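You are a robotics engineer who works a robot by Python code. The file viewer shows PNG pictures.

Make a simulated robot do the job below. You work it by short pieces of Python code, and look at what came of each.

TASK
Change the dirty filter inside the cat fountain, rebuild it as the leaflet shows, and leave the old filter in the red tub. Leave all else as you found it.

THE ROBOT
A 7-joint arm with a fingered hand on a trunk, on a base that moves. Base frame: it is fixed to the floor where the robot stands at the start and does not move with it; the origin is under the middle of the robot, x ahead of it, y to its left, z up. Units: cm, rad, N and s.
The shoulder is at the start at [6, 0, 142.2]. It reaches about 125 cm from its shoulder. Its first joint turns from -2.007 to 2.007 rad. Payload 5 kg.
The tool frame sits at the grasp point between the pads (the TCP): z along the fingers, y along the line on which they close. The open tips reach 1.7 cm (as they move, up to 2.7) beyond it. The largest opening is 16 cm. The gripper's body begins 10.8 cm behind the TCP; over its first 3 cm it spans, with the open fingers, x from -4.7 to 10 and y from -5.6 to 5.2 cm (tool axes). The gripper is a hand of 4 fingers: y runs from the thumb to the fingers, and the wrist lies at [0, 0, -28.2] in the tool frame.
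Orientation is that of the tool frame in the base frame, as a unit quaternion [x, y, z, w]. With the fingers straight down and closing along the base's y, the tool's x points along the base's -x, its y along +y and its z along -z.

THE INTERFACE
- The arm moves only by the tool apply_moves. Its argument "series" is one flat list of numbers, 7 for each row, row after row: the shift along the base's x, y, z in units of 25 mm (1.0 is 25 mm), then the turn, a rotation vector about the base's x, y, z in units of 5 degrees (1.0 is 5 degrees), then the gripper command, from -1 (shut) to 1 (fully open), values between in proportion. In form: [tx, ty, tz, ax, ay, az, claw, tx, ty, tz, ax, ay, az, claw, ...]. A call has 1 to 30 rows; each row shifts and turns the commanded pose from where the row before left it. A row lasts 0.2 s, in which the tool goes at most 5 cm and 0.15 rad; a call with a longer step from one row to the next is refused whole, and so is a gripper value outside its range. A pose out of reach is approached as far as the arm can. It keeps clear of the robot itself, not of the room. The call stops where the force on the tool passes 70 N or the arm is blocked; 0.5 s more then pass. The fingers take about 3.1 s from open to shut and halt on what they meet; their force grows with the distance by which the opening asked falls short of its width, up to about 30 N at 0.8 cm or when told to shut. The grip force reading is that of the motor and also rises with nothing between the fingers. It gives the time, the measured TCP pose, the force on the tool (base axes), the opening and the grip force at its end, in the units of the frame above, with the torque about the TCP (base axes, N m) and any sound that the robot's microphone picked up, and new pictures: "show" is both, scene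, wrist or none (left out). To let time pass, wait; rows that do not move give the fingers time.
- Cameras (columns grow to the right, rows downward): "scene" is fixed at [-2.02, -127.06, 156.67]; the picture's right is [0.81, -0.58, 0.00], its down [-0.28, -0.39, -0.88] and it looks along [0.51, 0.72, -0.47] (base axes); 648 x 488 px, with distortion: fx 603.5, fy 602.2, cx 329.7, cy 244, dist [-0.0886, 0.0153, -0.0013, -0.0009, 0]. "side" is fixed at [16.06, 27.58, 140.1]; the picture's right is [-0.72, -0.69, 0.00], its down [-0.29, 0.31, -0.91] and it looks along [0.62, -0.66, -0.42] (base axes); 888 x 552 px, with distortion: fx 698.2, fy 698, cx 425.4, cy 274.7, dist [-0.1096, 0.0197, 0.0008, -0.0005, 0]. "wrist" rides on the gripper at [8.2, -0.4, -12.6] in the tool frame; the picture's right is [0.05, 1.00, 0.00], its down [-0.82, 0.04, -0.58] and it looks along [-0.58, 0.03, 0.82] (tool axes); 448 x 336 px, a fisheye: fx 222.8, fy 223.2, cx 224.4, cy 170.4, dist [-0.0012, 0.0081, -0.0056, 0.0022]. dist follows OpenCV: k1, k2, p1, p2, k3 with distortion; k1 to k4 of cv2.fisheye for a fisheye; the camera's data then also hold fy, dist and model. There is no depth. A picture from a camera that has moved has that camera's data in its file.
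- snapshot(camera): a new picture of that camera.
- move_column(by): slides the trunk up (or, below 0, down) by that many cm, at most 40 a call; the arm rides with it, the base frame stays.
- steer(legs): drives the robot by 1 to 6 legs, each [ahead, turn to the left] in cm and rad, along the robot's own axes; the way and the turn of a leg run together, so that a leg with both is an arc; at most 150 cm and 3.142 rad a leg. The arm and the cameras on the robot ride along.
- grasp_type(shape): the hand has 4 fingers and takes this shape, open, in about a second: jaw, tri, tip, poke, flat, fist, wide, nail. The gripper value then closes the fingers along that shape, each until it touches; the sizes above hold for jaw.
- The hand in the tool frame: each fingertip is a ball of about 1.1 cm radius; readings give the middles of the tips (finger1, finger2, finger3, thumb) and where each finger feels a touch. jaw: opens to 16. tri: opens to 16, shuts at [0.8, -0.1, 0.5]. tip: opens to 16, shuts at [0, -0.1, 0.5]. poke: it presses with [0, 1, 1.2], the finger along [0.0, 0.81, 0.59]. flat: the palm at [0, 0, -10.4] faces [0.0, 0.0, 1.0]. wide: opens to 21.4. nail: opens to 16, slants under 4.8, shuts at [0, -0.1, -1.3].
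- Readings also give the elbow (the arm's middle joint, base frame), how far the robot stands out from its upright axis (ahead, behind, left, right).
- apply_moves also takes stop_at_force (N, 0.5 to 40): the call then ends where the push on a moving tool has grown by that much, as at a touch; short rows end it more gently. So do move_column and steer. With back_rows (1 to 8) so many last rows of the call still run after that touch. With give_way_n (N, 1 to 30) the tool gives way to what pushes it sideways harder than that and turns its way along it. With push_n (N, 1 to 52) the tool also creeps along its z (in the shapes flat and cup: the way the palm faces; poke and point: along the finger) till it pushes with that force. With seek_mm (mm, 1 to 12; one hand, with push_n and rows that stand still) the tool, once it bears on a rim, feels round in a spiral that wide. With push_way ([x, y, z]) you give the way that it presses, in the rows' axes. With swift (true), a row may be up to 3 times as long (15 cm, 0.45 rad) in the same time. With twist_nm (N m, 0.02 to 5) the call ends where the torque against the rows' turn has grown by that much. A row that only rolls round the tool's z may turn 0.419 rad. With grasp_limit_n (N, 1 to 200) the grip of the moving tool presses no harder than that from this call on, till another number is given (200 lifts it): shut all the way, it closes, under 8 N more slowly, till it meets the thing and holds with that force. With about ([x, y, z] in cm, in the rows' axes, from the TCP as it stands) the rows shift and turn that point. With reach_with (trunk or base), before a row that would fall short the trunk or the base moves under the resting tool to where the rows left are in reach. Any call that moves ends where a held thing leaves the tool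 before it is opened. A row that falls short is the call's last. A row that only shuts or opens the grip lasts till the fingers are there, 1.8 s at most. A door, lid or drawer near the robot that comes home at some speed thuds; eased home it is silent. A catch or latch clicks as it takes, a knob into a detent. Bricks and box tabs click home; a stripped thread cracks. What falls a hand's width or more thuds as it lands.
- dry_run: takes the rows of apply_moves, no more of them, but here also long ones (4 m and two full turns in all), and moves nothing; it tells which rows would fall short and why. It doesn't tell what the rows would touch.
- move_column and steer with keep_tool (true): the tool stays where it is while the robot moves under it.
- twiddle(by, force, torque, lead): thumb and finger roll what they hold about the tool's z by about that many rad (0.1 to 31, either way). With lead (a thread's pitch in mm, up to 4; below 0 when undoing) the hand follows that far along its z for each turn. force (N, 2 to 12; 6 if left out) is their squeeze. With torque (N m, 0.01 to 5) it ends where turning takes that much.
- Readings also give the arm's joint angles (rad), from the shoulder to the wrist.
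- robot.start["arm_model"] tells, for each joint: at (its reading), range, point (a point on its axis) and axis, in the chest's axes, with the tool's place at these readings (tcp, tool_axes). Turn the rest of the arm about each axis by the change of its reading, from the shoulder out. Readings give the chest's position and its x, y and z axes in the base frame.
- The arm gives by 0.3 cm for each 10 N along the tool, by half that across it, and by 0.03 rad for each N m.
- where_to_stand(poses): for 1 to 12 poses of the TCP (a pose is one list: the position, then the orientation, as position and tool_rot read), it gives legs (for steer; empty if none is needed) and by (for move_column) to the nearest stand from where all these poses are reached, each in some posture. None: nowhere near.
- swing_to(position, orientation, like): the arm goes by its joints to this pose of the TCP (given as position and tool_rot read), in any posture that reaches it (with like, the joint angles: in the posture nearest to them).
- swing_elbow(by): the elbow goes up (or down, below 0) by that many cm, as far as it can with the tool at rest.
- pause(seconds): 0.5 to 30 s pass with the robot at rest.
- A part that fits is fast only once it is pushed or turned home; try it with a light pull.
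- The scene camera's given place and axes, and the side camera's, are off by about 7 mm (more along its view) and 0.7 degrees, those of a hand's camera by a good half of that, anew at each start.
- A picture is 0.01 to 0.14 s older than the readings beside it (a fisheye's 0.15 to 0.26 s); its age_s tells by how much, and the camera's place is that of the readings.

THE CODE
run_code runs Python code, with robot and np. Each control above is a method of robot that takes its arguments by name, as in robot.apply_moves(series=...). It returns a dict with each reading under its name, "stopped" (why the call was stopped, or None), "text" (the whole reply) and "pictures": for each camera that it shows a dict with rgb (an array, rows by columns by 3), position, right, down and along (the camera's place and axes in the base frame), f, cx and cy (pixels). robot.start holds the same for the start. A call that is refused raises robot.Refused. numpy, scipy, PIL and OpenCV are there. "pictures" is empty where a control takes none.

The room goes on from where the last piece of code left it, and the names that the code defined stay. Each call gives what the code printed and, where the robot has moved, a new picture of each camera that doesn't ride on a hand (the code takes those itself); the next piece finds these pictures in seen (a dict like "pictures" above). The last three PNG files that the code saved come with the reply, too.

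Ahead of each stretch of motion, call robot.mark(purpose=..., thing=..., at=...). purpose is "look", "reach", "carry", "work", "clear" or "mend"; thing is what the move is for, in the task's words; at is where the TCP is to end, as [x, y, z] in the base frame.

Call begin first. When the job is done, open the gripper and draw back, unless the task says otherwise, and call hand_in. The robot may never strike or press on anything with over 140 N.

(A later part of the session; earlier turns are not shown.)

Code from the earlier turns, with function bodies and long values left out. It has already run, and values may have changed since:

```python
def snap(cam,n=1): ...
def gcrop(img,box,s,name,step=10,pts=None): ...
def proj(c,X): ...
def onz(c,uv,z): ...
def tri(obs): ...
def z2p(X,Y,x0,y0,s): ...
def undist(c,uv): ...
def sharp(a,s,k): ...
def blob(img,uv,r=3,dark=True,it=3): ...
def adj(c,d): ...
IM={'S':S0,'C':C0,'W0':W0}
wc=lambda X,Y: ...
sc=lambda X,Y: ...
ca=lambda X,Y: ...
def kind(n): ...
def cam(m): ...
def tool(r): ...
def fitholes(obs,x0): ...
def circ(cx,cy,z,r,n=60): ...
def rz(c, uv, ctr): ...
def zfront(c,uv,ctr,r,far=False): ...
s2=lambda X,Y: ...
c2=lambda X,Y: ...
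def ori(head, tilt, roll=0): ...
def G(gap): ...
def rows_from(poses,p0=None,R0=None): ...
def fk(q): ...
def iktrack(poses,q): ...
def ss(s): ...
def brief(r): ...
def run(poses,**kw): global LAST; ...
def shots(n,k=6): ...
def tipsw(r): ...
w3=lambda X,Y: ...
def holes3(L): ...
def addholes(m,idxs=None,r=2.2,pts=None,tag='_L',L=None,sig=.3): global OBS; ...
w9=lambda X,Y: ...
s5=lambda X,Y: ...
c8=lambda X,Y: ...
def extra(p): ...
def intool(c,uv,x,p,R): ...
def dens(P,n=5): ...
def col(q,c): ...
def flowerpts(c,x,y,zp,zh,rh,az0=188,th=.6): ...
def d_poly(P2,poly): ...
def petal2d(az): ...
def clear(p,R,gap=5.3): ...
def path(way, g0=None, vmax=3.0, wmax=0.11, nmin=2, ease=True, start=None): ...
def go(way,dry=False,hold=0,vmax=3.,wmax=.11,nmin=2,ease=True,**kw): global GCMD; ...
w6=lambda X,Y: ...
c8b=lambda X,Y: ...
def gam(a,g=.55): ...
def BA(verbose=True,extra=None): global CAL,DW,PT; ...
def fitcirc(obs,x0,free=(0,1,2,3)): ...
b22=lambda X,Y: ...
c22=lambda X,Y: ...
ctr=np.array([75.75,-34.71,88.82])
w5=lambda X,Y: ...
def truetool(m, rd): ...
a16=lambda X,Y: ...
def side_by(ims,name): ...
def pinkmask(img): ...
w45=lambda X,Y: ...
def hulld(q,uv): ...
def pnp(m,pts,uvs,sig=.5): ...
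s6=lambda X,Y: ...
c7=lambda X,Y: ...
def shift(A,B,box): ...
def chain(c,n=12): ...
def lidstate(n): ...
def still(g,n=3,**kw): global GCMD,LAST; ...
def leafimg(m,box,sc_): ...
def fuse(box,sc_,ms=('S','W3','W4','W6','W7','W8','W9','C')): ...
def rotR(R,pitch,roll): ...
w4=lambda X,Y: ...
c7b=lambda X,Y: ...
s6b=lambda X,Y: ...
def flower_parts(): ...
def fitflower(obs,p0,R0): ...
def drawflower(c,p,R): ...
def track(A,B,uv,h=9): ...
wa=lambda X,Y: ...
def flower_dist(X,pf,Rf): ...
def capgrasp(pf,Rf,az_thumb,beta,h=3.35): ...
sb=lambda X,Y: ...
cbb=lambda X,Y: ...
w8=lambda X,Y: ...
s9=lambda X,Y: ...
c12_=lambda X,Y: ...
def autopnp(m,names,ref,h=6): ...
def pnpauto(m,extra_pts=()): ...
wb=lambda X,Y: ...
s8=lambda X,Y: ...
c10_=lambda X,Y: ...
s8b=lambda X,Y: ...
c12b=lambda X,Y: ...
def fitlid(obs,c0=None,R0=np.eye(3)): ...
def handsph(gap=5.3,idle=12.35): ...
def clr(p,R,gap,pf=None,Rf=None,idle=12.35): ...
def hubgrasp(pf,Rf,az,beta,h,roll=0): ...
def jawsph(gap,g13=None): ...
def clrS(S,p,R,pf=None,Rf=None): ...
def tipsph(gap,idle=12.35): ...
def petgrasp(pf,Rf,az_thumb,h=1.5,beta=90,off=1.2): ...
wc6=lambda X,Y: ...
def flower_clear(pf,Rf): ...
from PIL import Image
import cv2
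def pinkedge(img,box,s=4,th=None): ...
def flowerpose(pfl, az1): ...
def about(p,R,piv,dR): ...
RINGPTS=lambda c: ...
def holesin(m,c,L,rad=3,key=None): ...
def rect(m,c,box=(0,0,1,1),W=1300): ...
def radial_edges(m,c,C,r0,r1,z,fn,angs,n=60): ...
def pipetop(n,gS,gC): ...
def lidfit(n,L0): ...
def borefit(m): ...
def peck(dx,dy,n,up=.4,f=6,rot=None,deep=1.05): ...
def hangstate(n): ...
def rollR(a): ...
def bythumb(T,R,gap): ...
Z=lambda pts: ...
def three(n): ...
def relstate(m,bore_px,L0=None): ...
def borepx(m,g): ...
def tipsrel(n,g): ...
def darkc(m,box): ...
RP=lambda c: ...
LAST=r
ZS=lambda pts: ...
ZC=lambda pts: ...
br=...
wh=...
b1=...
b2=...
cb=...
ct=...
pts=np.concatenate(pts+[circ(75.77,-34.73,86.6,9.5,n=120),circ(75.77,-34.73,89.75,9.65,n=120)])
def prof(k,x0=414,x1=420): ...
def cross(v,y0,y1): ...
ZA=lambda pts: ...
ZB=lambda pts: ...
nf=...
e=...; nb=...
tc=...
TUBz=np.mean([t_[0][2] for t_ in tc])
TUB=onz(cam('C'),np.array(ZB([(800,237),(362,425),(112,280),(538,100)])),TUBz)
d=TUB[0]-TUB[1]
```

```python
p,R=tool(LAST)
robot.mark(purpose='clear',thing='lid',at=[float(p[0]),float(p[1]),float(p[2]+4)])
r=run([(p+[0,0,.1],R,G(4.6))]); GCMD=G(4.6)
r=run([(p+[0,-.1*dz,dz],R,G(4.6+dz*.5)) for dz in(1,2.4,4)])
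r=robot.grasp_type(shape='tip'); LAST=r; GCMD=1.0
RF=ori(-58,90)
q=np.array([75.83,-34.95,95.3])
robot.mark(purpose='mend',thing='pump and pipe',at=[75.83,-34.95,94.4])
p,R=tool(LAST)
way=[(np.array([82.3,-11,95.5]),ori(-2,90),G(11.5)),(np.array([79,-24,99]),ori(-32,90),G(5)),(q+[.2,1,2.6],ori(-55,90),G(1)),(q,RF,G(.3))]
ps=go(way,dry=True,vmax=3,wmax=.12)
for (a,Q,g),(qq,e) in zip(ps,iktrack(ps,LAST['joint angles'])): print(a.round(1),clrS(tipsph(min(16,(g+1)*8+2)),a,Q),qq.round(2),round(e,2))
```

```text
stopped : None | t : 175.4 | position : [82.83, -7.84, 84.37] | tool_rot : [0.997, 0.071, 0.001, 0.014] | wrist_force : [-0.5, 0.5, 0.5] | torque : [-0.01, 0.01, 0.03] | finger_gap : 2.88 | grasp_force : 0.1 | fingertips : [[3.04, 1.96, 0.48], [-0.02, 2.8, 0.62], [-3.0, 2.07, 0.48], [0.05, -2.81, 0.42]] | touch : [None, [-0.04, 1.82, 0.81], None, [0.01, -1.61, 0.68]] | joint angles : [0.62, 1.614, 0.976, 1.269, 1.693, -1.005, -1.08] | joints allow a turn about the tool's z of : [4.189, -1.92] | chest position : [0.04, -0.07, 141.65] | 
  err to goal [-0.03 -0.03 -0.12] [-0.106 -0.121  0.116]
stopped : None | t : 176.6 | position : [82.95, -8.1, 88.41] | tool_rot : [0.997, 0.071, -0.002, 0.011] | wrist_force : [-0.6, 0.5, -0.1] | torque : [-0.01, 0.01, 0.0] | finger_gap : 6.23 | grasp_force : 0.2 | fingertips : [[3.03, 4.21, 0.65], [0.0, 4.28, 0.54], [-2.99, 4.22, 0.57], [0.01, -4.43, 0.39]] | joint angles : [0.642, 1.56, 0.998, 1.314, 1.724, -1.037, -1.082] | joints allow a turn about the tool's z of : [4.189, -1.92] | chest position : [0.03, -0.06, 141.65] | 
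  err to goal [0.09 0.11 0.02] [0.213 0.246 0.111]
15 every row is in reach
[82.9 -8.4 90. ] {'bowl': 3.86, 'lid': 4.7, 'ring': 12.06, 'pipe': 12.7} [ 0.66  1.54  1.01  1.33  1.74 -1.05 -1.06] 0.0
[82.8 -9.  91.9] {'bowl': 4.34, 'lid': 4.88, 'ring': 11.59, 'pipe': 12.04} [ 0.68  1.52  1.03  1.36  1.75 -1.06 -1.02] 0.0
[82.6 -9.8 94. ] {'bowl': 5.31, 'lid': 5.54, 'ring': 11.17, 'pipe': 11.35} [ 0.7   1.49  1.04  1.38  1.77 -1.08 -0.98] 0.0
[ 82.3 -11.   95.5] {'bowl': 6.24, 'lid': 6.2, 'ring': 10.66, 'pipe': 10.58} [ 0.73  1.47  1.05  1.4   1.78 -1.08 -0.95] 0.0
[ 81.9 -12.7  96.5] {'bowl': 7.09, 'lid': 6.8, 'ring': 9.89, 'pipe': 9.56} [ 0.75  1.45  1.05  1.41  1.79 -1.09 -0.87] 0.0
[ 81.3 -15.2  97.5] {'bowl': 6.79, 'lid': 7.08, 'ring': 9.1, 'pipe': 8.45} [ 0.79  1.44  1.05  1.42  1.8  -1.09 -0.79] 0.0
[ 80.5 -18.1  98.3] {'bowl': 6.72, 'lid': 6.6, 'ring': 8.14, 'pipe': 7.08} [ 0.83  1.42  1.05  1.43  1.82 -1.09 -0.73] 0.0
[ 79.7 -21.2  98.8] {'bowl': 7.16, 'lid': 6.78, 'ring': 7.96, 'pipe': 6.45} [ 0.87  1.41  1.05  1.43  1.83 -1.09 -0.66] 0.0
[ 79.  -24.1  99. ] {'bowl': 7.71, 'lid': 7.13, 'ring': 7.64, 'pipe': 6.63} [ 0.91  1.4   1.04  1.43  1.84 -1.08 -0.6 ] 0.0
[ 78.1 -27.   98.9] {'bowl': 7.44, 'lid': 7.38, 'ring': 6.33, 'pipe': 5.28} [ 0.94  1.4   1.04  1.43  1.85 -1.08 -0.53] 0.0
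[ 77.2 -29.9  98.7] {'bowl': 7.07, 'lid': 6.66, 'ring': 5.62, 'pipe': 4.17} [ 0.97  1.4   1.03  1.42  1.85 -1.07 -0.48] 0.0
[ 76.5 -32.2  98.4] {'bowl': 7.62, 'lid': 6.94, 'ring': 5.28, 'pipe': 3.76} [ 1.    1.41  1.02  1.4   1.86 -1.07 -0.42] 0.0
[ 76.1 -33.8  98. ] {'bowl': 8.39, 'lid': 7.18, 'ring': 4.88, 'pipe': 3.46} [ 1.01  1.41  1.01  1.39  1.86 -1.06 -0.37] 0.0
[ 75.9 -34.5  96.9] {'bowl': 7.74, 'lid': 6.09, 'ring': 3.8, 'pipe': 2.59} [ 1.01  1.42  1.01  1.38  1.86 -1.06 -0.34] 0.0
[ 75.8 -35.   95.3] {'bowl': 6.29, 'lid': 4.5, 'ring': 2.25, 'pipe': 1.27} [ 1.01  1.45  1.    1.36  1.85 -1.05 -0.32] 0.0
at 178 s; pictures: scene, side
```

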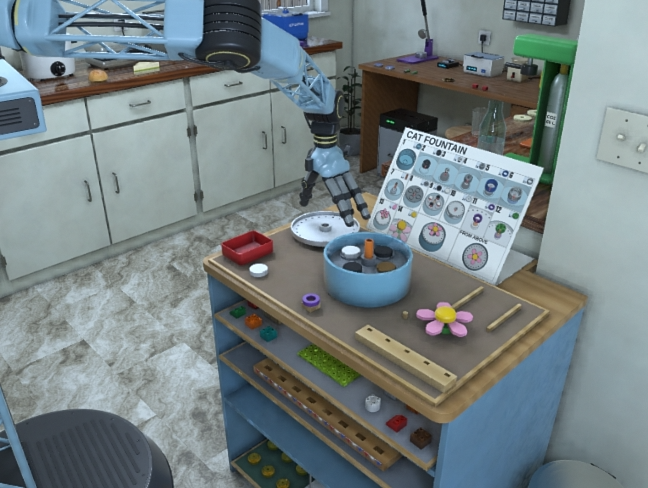

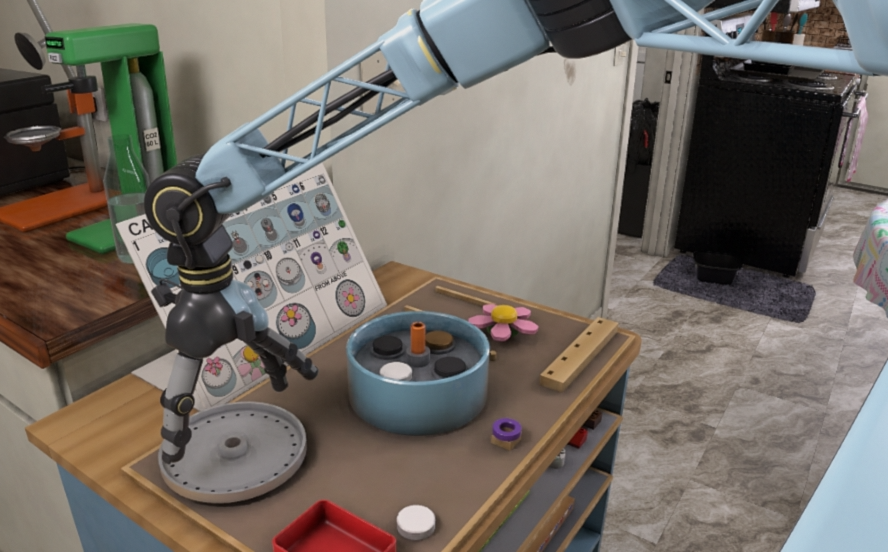

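```python
r=go(way,vmax=3,wmax=.12,hold=2,grasp_limit_n=12)
shots(62,5)
gcrop(gam(IM['W62']['rgb'],.7),(60,0,390,230),3.6,'w.png',step=20)
gcrop(IM['S62']['rgb'],(370,280,470,370),10,'s.png')
gcrop(IM['C62']['rgb'],(335,205,405,275),14,'c.png')
```

```text
stopped : None | t : 181.4 | position : [75.54, -34.97, 95.37] | tool_rot : [0.873, -0.488, -0.001, 0.0] | wrist_force : [0.1, -0.6, 0.1] | mean force : [-0.2, -0.18, -0.32] | torque : [-0.01, 0.02, 0.0] | finger_gap : 0.0 | grasp_force : 0.0 | fingertips : [[3.01, 12.55, -1.5], [-0.08, 0.63, 0.62], [-3.04, 12.45, -1.42], [0.0, -1.42, 0.6]] | joint angles : [0.995, 1.424, 0.949, 1.36, 1.885, -1.011, -0.325] | joints allow a turn about the tool's z of : [3.84, -2.618] | chest position : [0.08, -0.01, 142.03] | 
  err to goal [-0.29 -0.02  0.07] [ 0.056  0.1   -0.41 ]
at 181 s; pictures: scene, side, w.png, s.png, c.png
```

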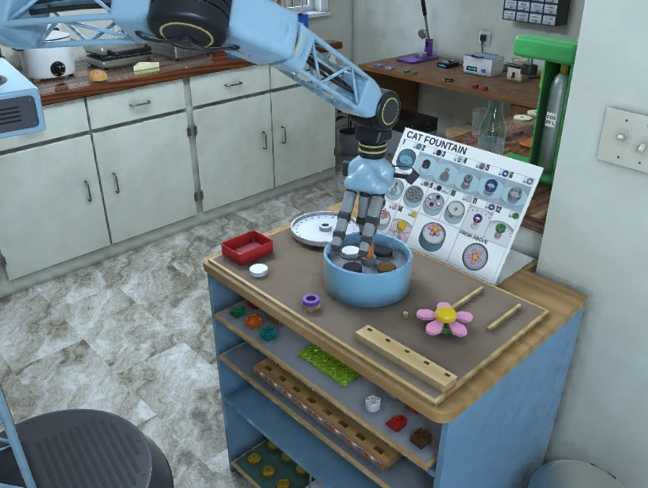

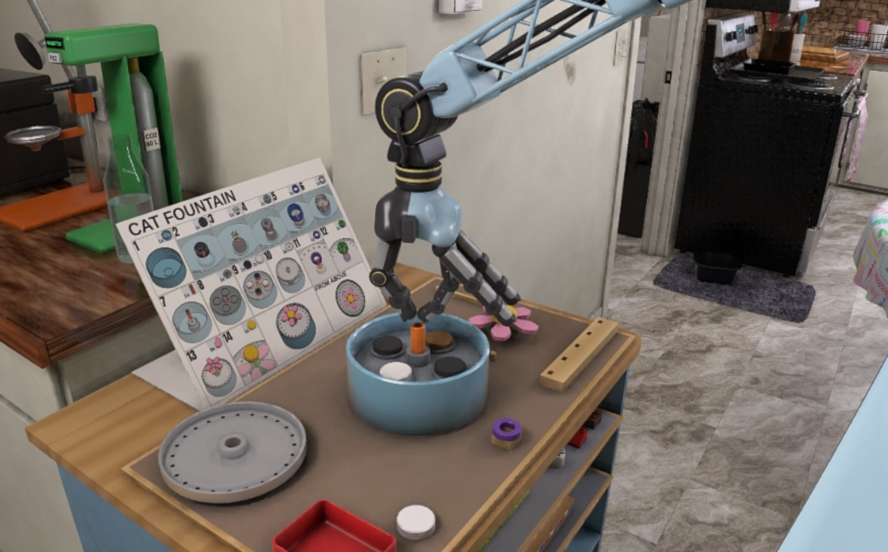

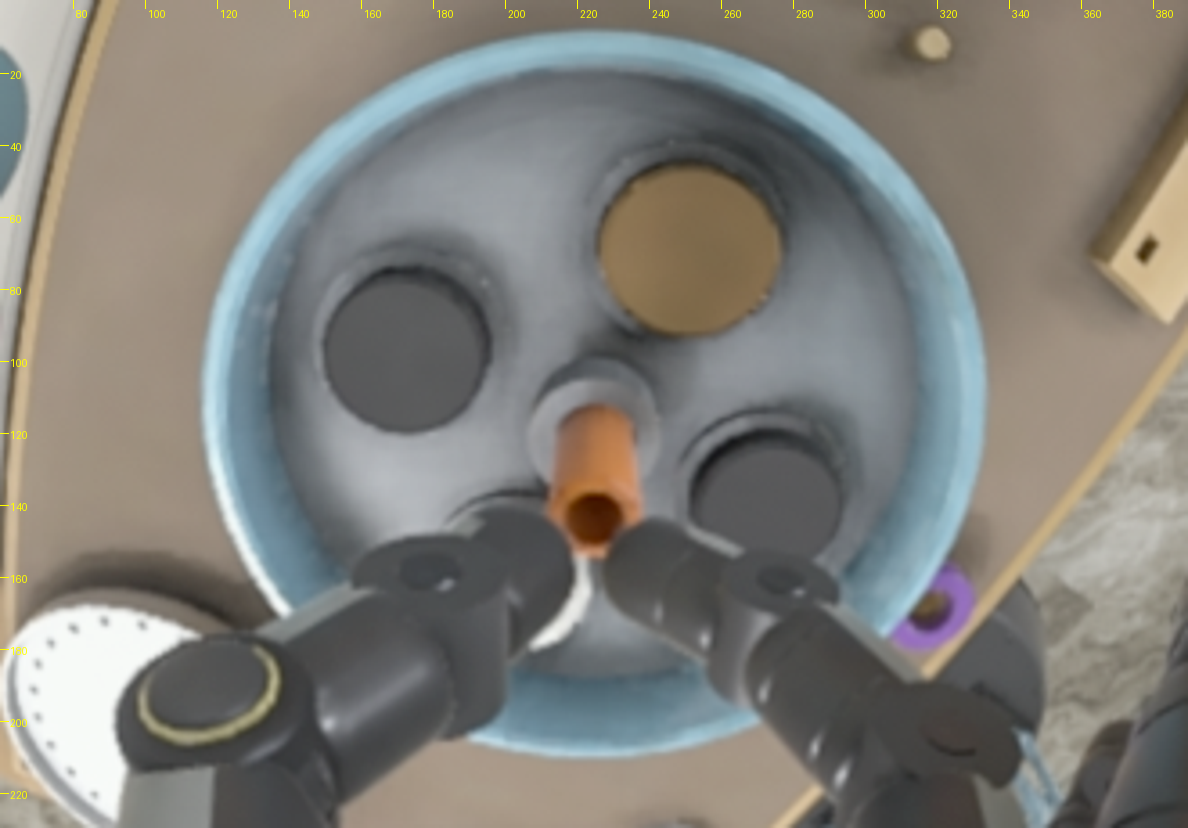

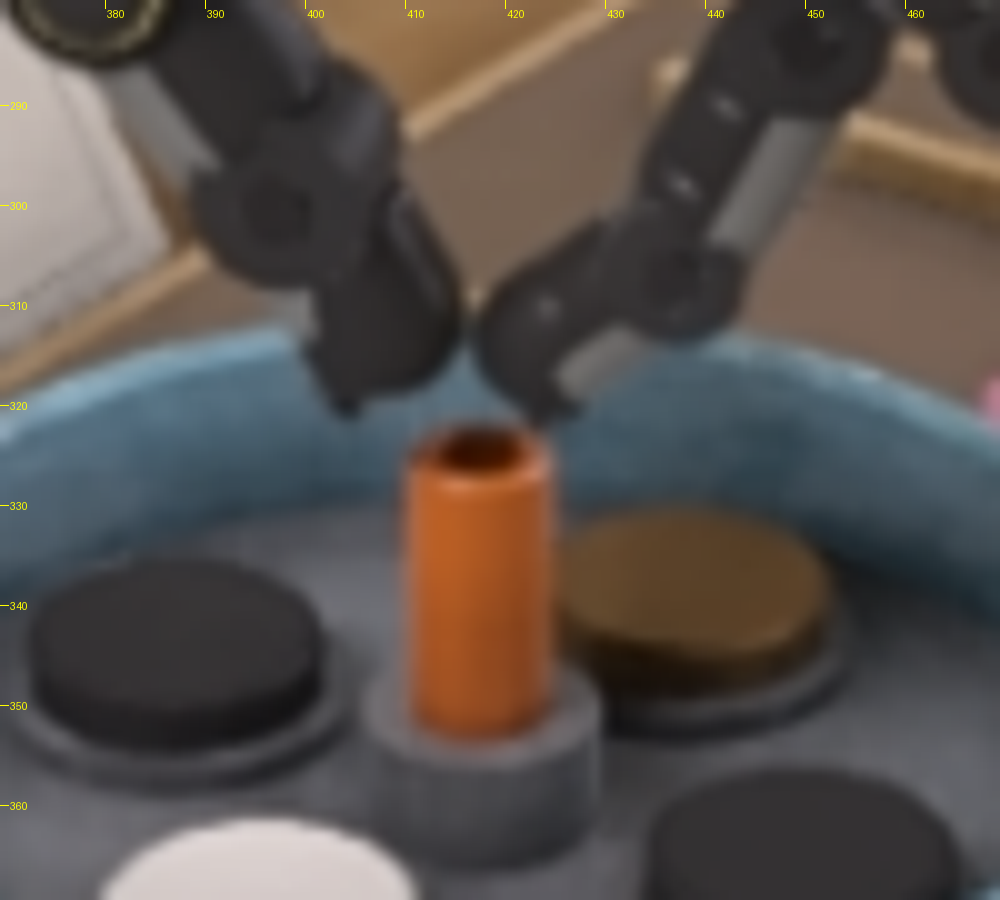

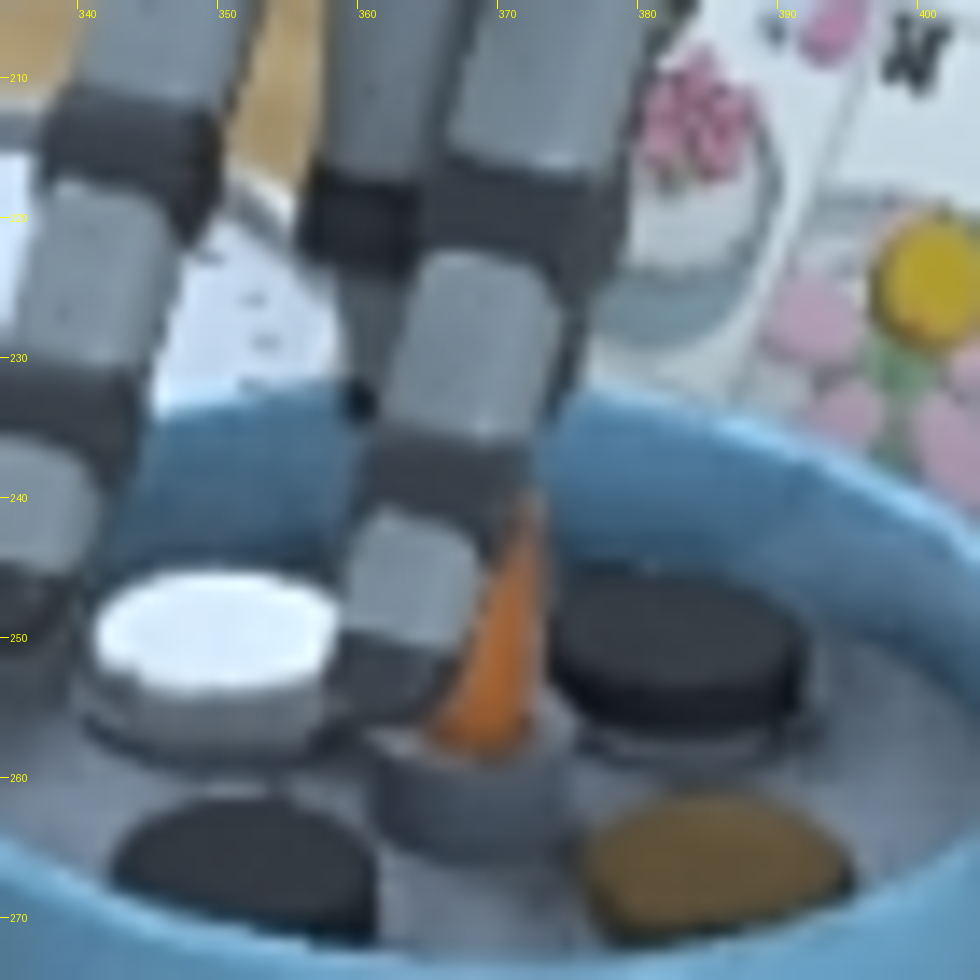

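```python
m='W62'; c=cam(m)
E=radial_edges(m,c,(75.77,-34.9),9.6,11,89.75,lambda v:v[:,2]-v[:,0],np.arange(0,360,6))
x,e=fitcirc([(c,E)],[75.77,-34.9,89.7,10.2],(0,1,2)); print('bowl',len(E),x,np.abs(e).max()); dz=x[2]-89.7
g=darkc(m,(214,130,236,154)); t=onz(c,g,92.65+dz); print(g,t)
def padedge(m,c,C,z,fn,r0=1.4,r1=2.9,n=50):
    out=[]; I=IM[m]['rgb'].astype(np.float32)
    for a in np.radians(np.arange(0,360,12)):
        rr=np.linspace(r0,r1,n); P=np.c_[C[0]+rr*np.cos(a),C[1]+rr*np.sin(a),np.full(n,z)]; q=proj(c,P).astype(np.float32)
        s=fn(cv2.remap(I,q[None,:,0],q[None,:,1],cv2.INTER_CUBIC)[0]); hi=s[:8].mean(); lo=s[25:].min()
        if hi-lo<20: continue
        k=np.where(s<(hi+lo)/2)[0][0]
        if k==0: continue
        t=(s[k-1]-(hi+lo)/2)/(s[k-1]-s[k]); out.append(q[k-1]+(q[k]-q[k-1])*t)
    return np.array(out)
Eb=padedge(m,c,(76.55,-40.3),88+dz,lambda v:v[:,0]-v[:,2]); b,e=fitcirc([(c,Eb)],[76.55,-40.3,88+dz,2.2],(0,1,3)); print('brown',b,len(Eb),np.abs(e).max())
p,R=tool(LAST); print('pipe in tool',R.T@(t-p)); BROWNr=b.copy(); BOWLr=x.copy()
gcrop(gam(IM[m]['rgb'],.55),(205,25,300,115),11,'w.png',pts=col(proj(c,np.r_[circ(*b,n=40),circ(b[0],b[1],b[2]-.8,2.6,n=40),circ(b[0],b[1],b[2]-1.15,2.6,n=40)]),(0,255,0)))
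```

```text
bowl 42 [ 75.646 -34.777  89.637  10.2  ] 1.7
[225.056 143.483] [ 75.694 -34.811  92.587]
brown [ 76.65  -40.132  87.937   2.191] 30 0.7
pipe in tool [-0.05  -0.217  2.783]
at 181 s; pictures: w.png
```

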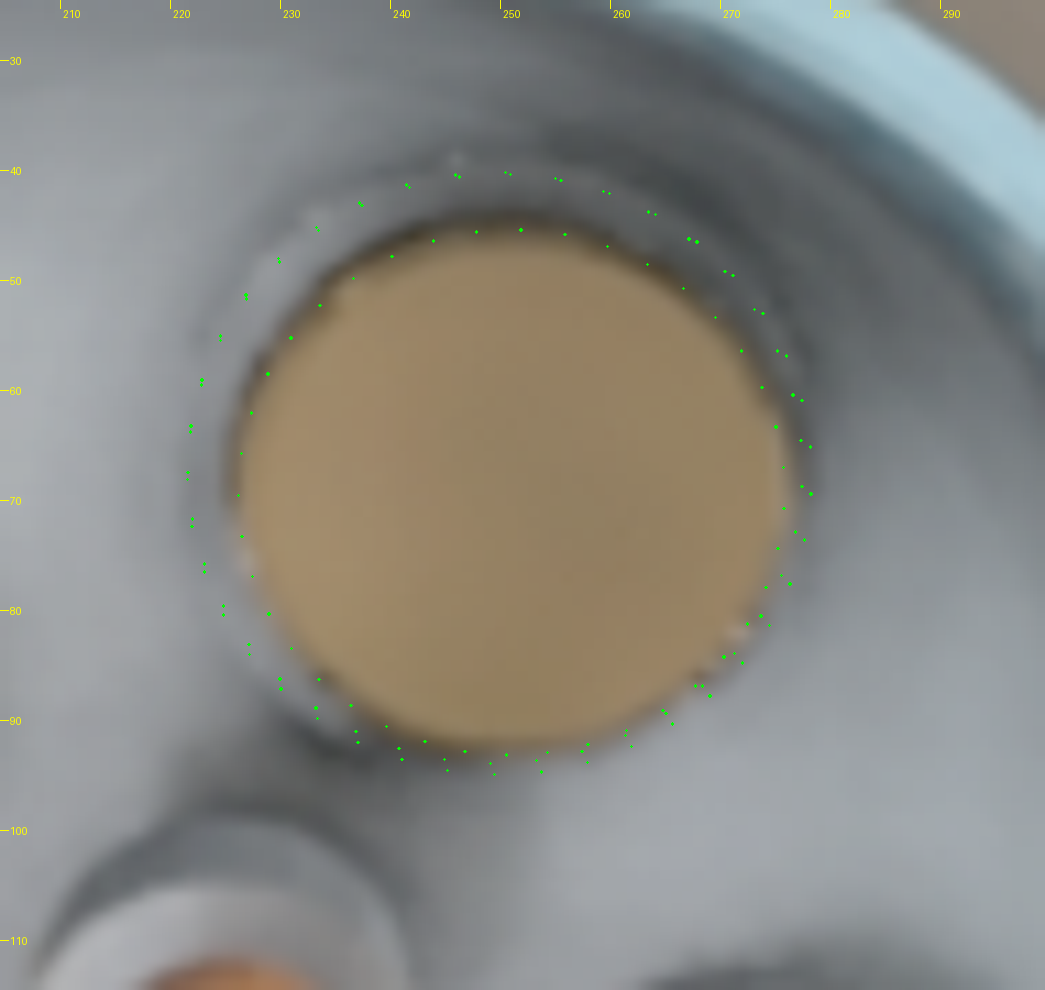

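```python
p,R=tool(LAST); q=p+R@np.array([-.03,.22,0]); q[2]=0
r=run([(q+[0,0,z],R,GCMD) for z in(94.9,94.55,94.3,94.1,93.9,93.7,93.5,93.3,93.1,92.9)],stop_at_force=20)
shots(63,5)
print(pipetop(63,(417.3,324.7),(368.2,239.6)))
side_by([gcrop(IM[k]['rgb'],(392,295,442,370),10,None) for k in('S62','S63')],'s.png')
gcrop(gam(IM['W63']['rgb'],.7),(160,90,300,200),7,'w.png',step=20)
```

```text
stopped : stopped in row 9: the force on the tool changed by as much as was asked; the commanded pose now lies on the row's line, as far along as the tool got | t : 183.7 | position : [75.56, -35.01, 94.36] | tool_rot : [0.873, -0.488, 0.0, 0.0] | wrist_force : [-0.4, -0.5, 5.8] | torque : [-0.03, 0.04, -0.02] | finger_gap : 0.0 | grasp_force : 12.5 | fingertips : [[3.04, 9.51, 0.4], [0.04, 0.52, 0.56], [-3.0, 10.03, 0.32], [-0.07, -1.15, 0.41]] | joint angles : [0.993, 1.436, 0.942, 1.353, 1.88, -1.004, -0.326] | joints allow a turn about the tool's z of : [3.84, -2.618] | chest position : [0.05, 0.0, 142.02] | stopped in row 9 : the force on the tool changed by as much as was asked; the commanded pose now lies on the row's line, as far along as the tool got | 
  err to goal [0.223 0.05  1.46 ] [-0.056 -0.1    0.   ]
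(array([ 75.67, -34.64,  92.7 ]), array([417.2, 325.9]), array([367.7, 239.2]), [[-0.2, -0.5], [-0.2, 0.3]])
at 184 s; pictures: scene, side, s.png, w.png
```

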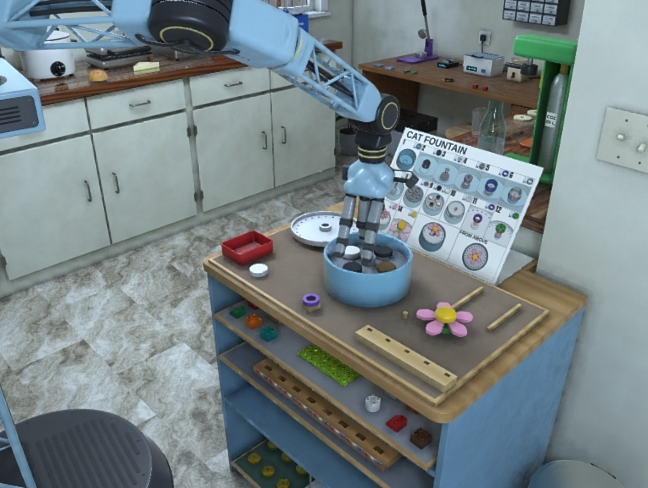

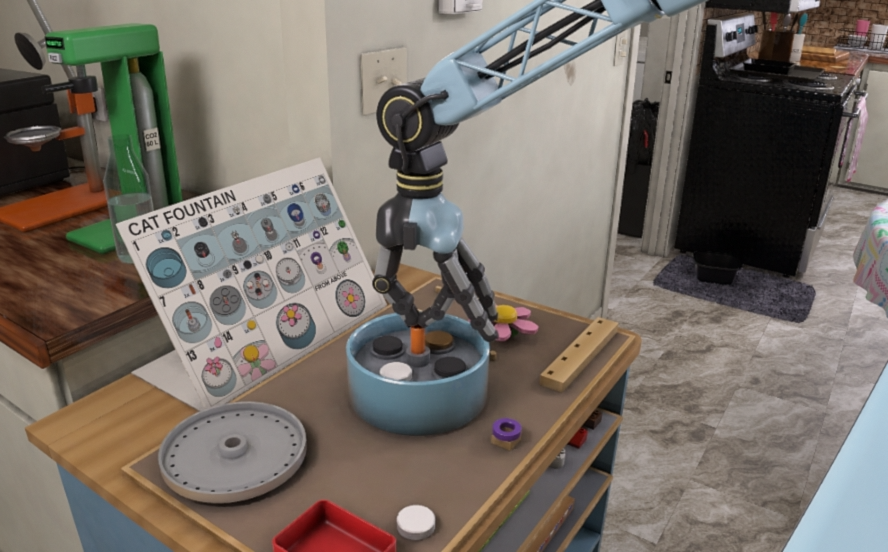

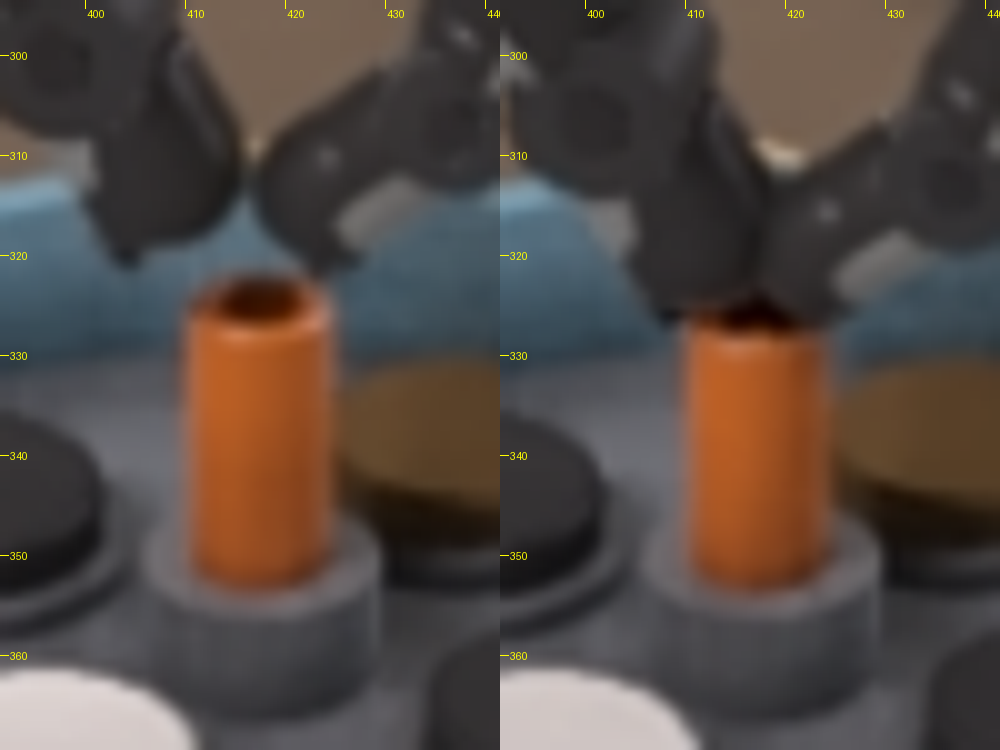

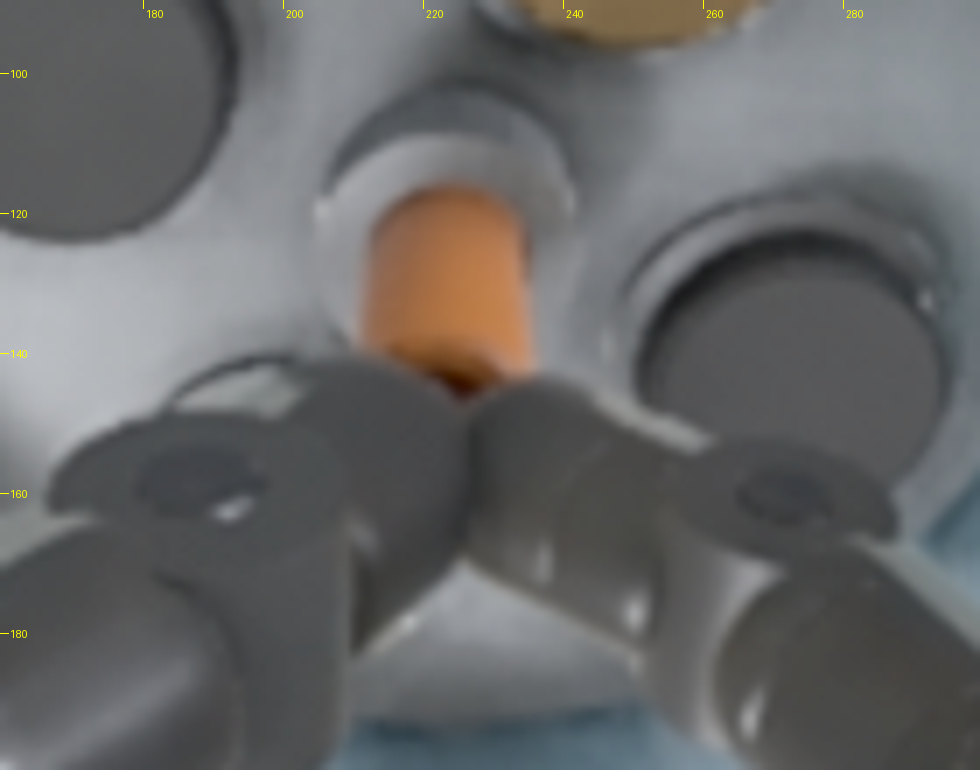

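```python
shots(64)
Image.fromarray(IM['S64']['rgb']).save('s.png')
Image.fromarray(IM['C64']['rgb']).resize((1296,976),Image.BICUBIC).save('c.png')
Image.fromarray(gam(IM['W64']['rgb'],.7)).resize((1344,1008),Image.BICUBIC).save('w.png')
```

```text
at 184 s; pictures: s.png, c.png, w.png
```

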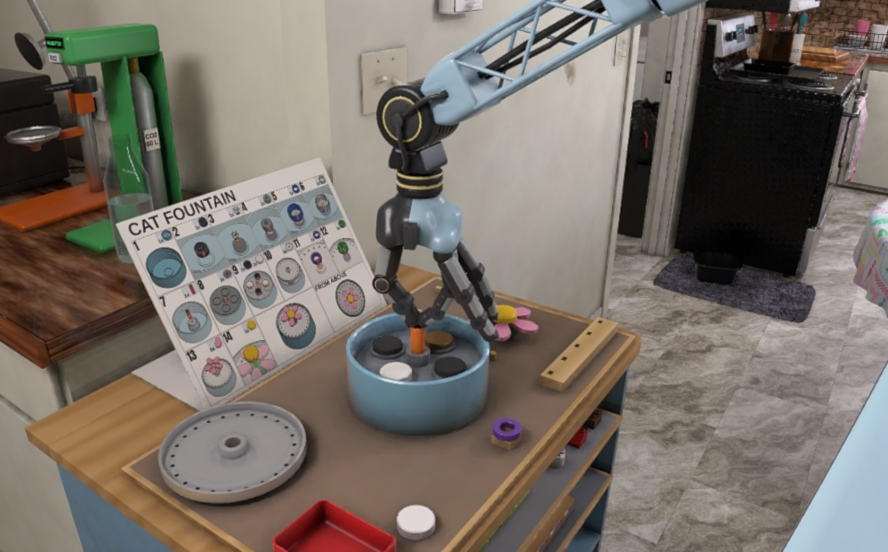

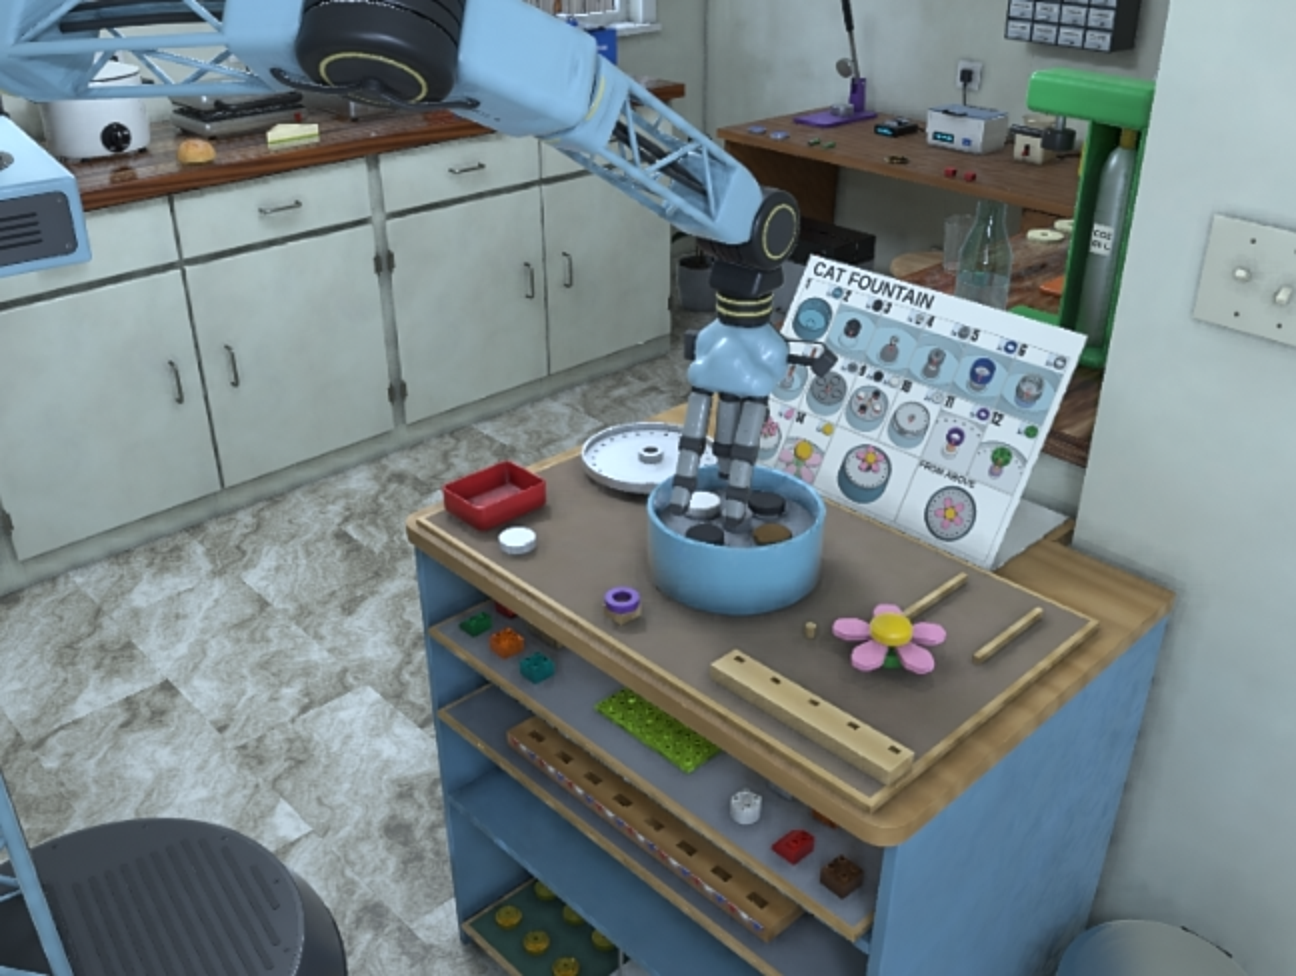

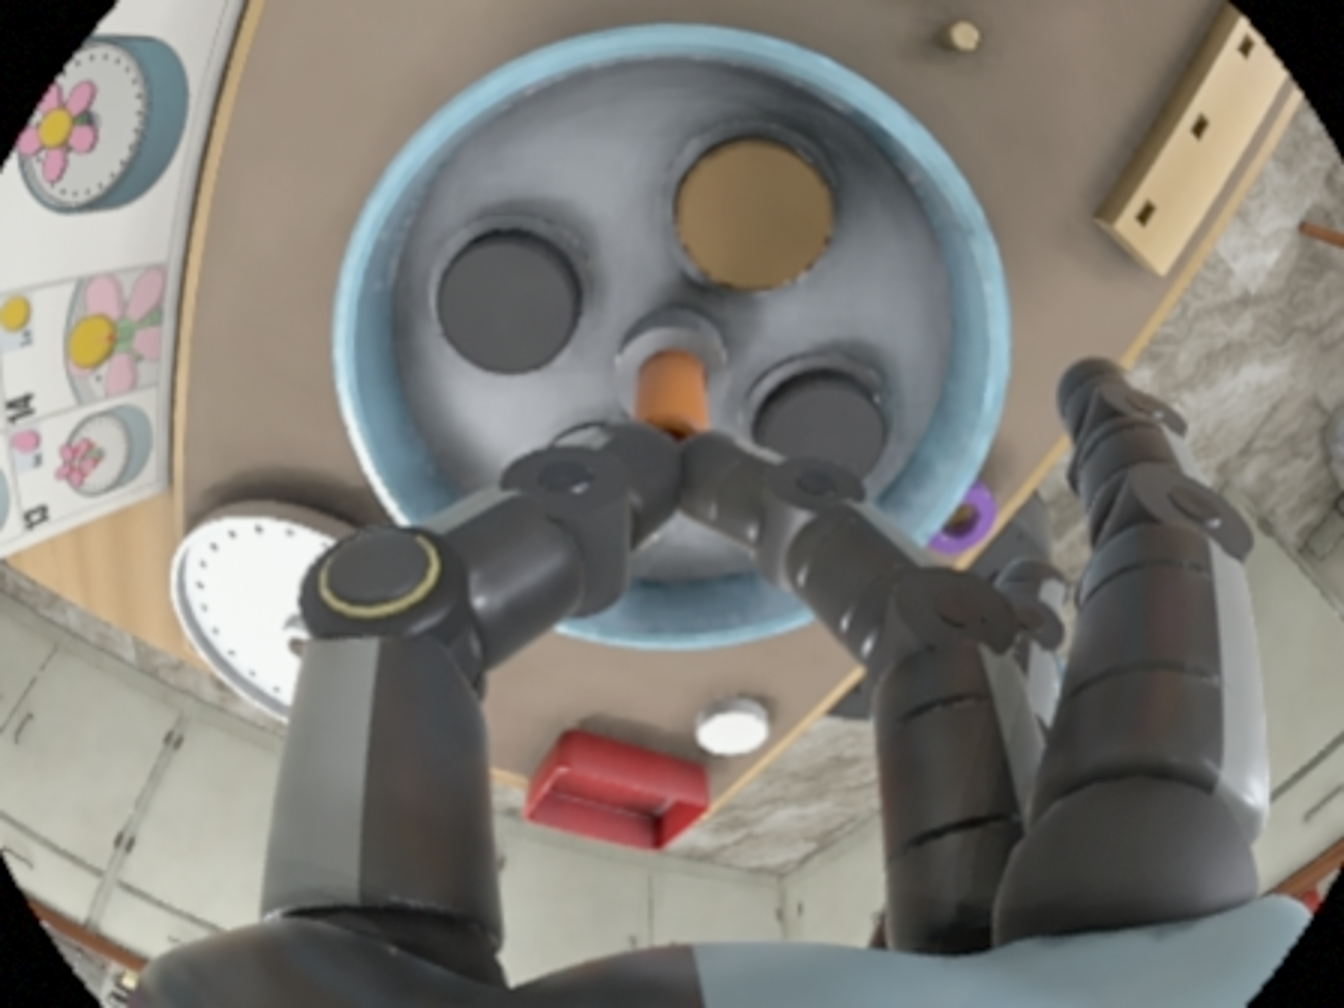

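```python
S=snap('side',12); Cc=snap('scene',12)
gcrop(S['rgb'],(110,150,390,420),4.5,'s.png',step=0)
gcrop(Cc['rgb'],(370,120,550,290),7,'c.png',step=0)
print([k for k in IM.keys()])
```

```text
['S', 'C', 'W0', 'W2', 'S2', 'C2', 'W3', 'S3', 'C3', 'W4', 'S4', 'C4', 'W5', 'S5', 'C5', 'W6', 'S6', 'C6', 'W7', 'S7', 'C7', 'W8', 'S8', 'C8', 'W9', 'S9', 'C9', 'W10', 'S10', 'C10', 'W11', 'S11', 'C11', 'W12', 'S12', 'C12', 'W13', 'S13', 'C13', 'W14', 'S14', 'C14', 'W15', 'S15', 'C15', 'W16', 'S16', 'C16', 'W17', 'S17', 'C17', 'W18', 'S18', 'C18', 'W19', 'S19', 'C19', 'W20', 'S20', 'C20', 'W21', 'S21', 'C21', 'W22', 'S22', 'C22', 'W23', 'S23', 'C23', 'W24', 'S24', 'C24', 'W25', 'S25', 'C25', 'W26', 'S26', 'C26', 'W27', 'S27', 'C27', 'W28', 'S28', 'C28', 'W29', 'S29', 'C29', 'Sacc', 'W30', 'S30', 'C30', 'W31', 'S31', 'C31', 'W32', 'S32', 'C32', 'W33', 'S33', 'C33', 'W34', 'S34', 'C34', 'W35', 'S35', 'C35', 'W36', 'S36', 'C36', 'S0', 'C0', 'W37', 'S37', 'C37', 'W38', 'S38', 'C38', 'Wh39', 'W39', 'S39', 'C39', 'Wh40', 'W40', 'S40', 'C40', 'W41', 'S41', 'C41', 'W42', 'S42', 'C42', 'W43', 'S43', 'C43', 'W44', 'S44', 'C44', 'W45', 'S45', 'C45', 'W46', 'S46', 'C46', 'W47', 'S47', 'C47', 'W48', 'S48', 'C48', 'W49', 'S49', 'C49', 'W50', 'S50', 'C50', 'W51', 'S51', 'C51', 'W52', 'S52', 'C52', 'W53', 'S53', 'C53', 'W54', 'S54', 'C54', 'W55', 'S55', 'C55', 'W56', 'S56', 'C56', 'W57', 'S57', 'C57', 'W58', 'S58', 'C58', 'W59', 'S59', 'C59', 'W60', 'S60', 'C60', 'W61', 'S61', 'C61', 'W62', 'S62', 'C62', 'W63', 'S63', 'C63', 'W64', 'S64', 'C64']
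at 184 s; pictures: s.png, c.png
```

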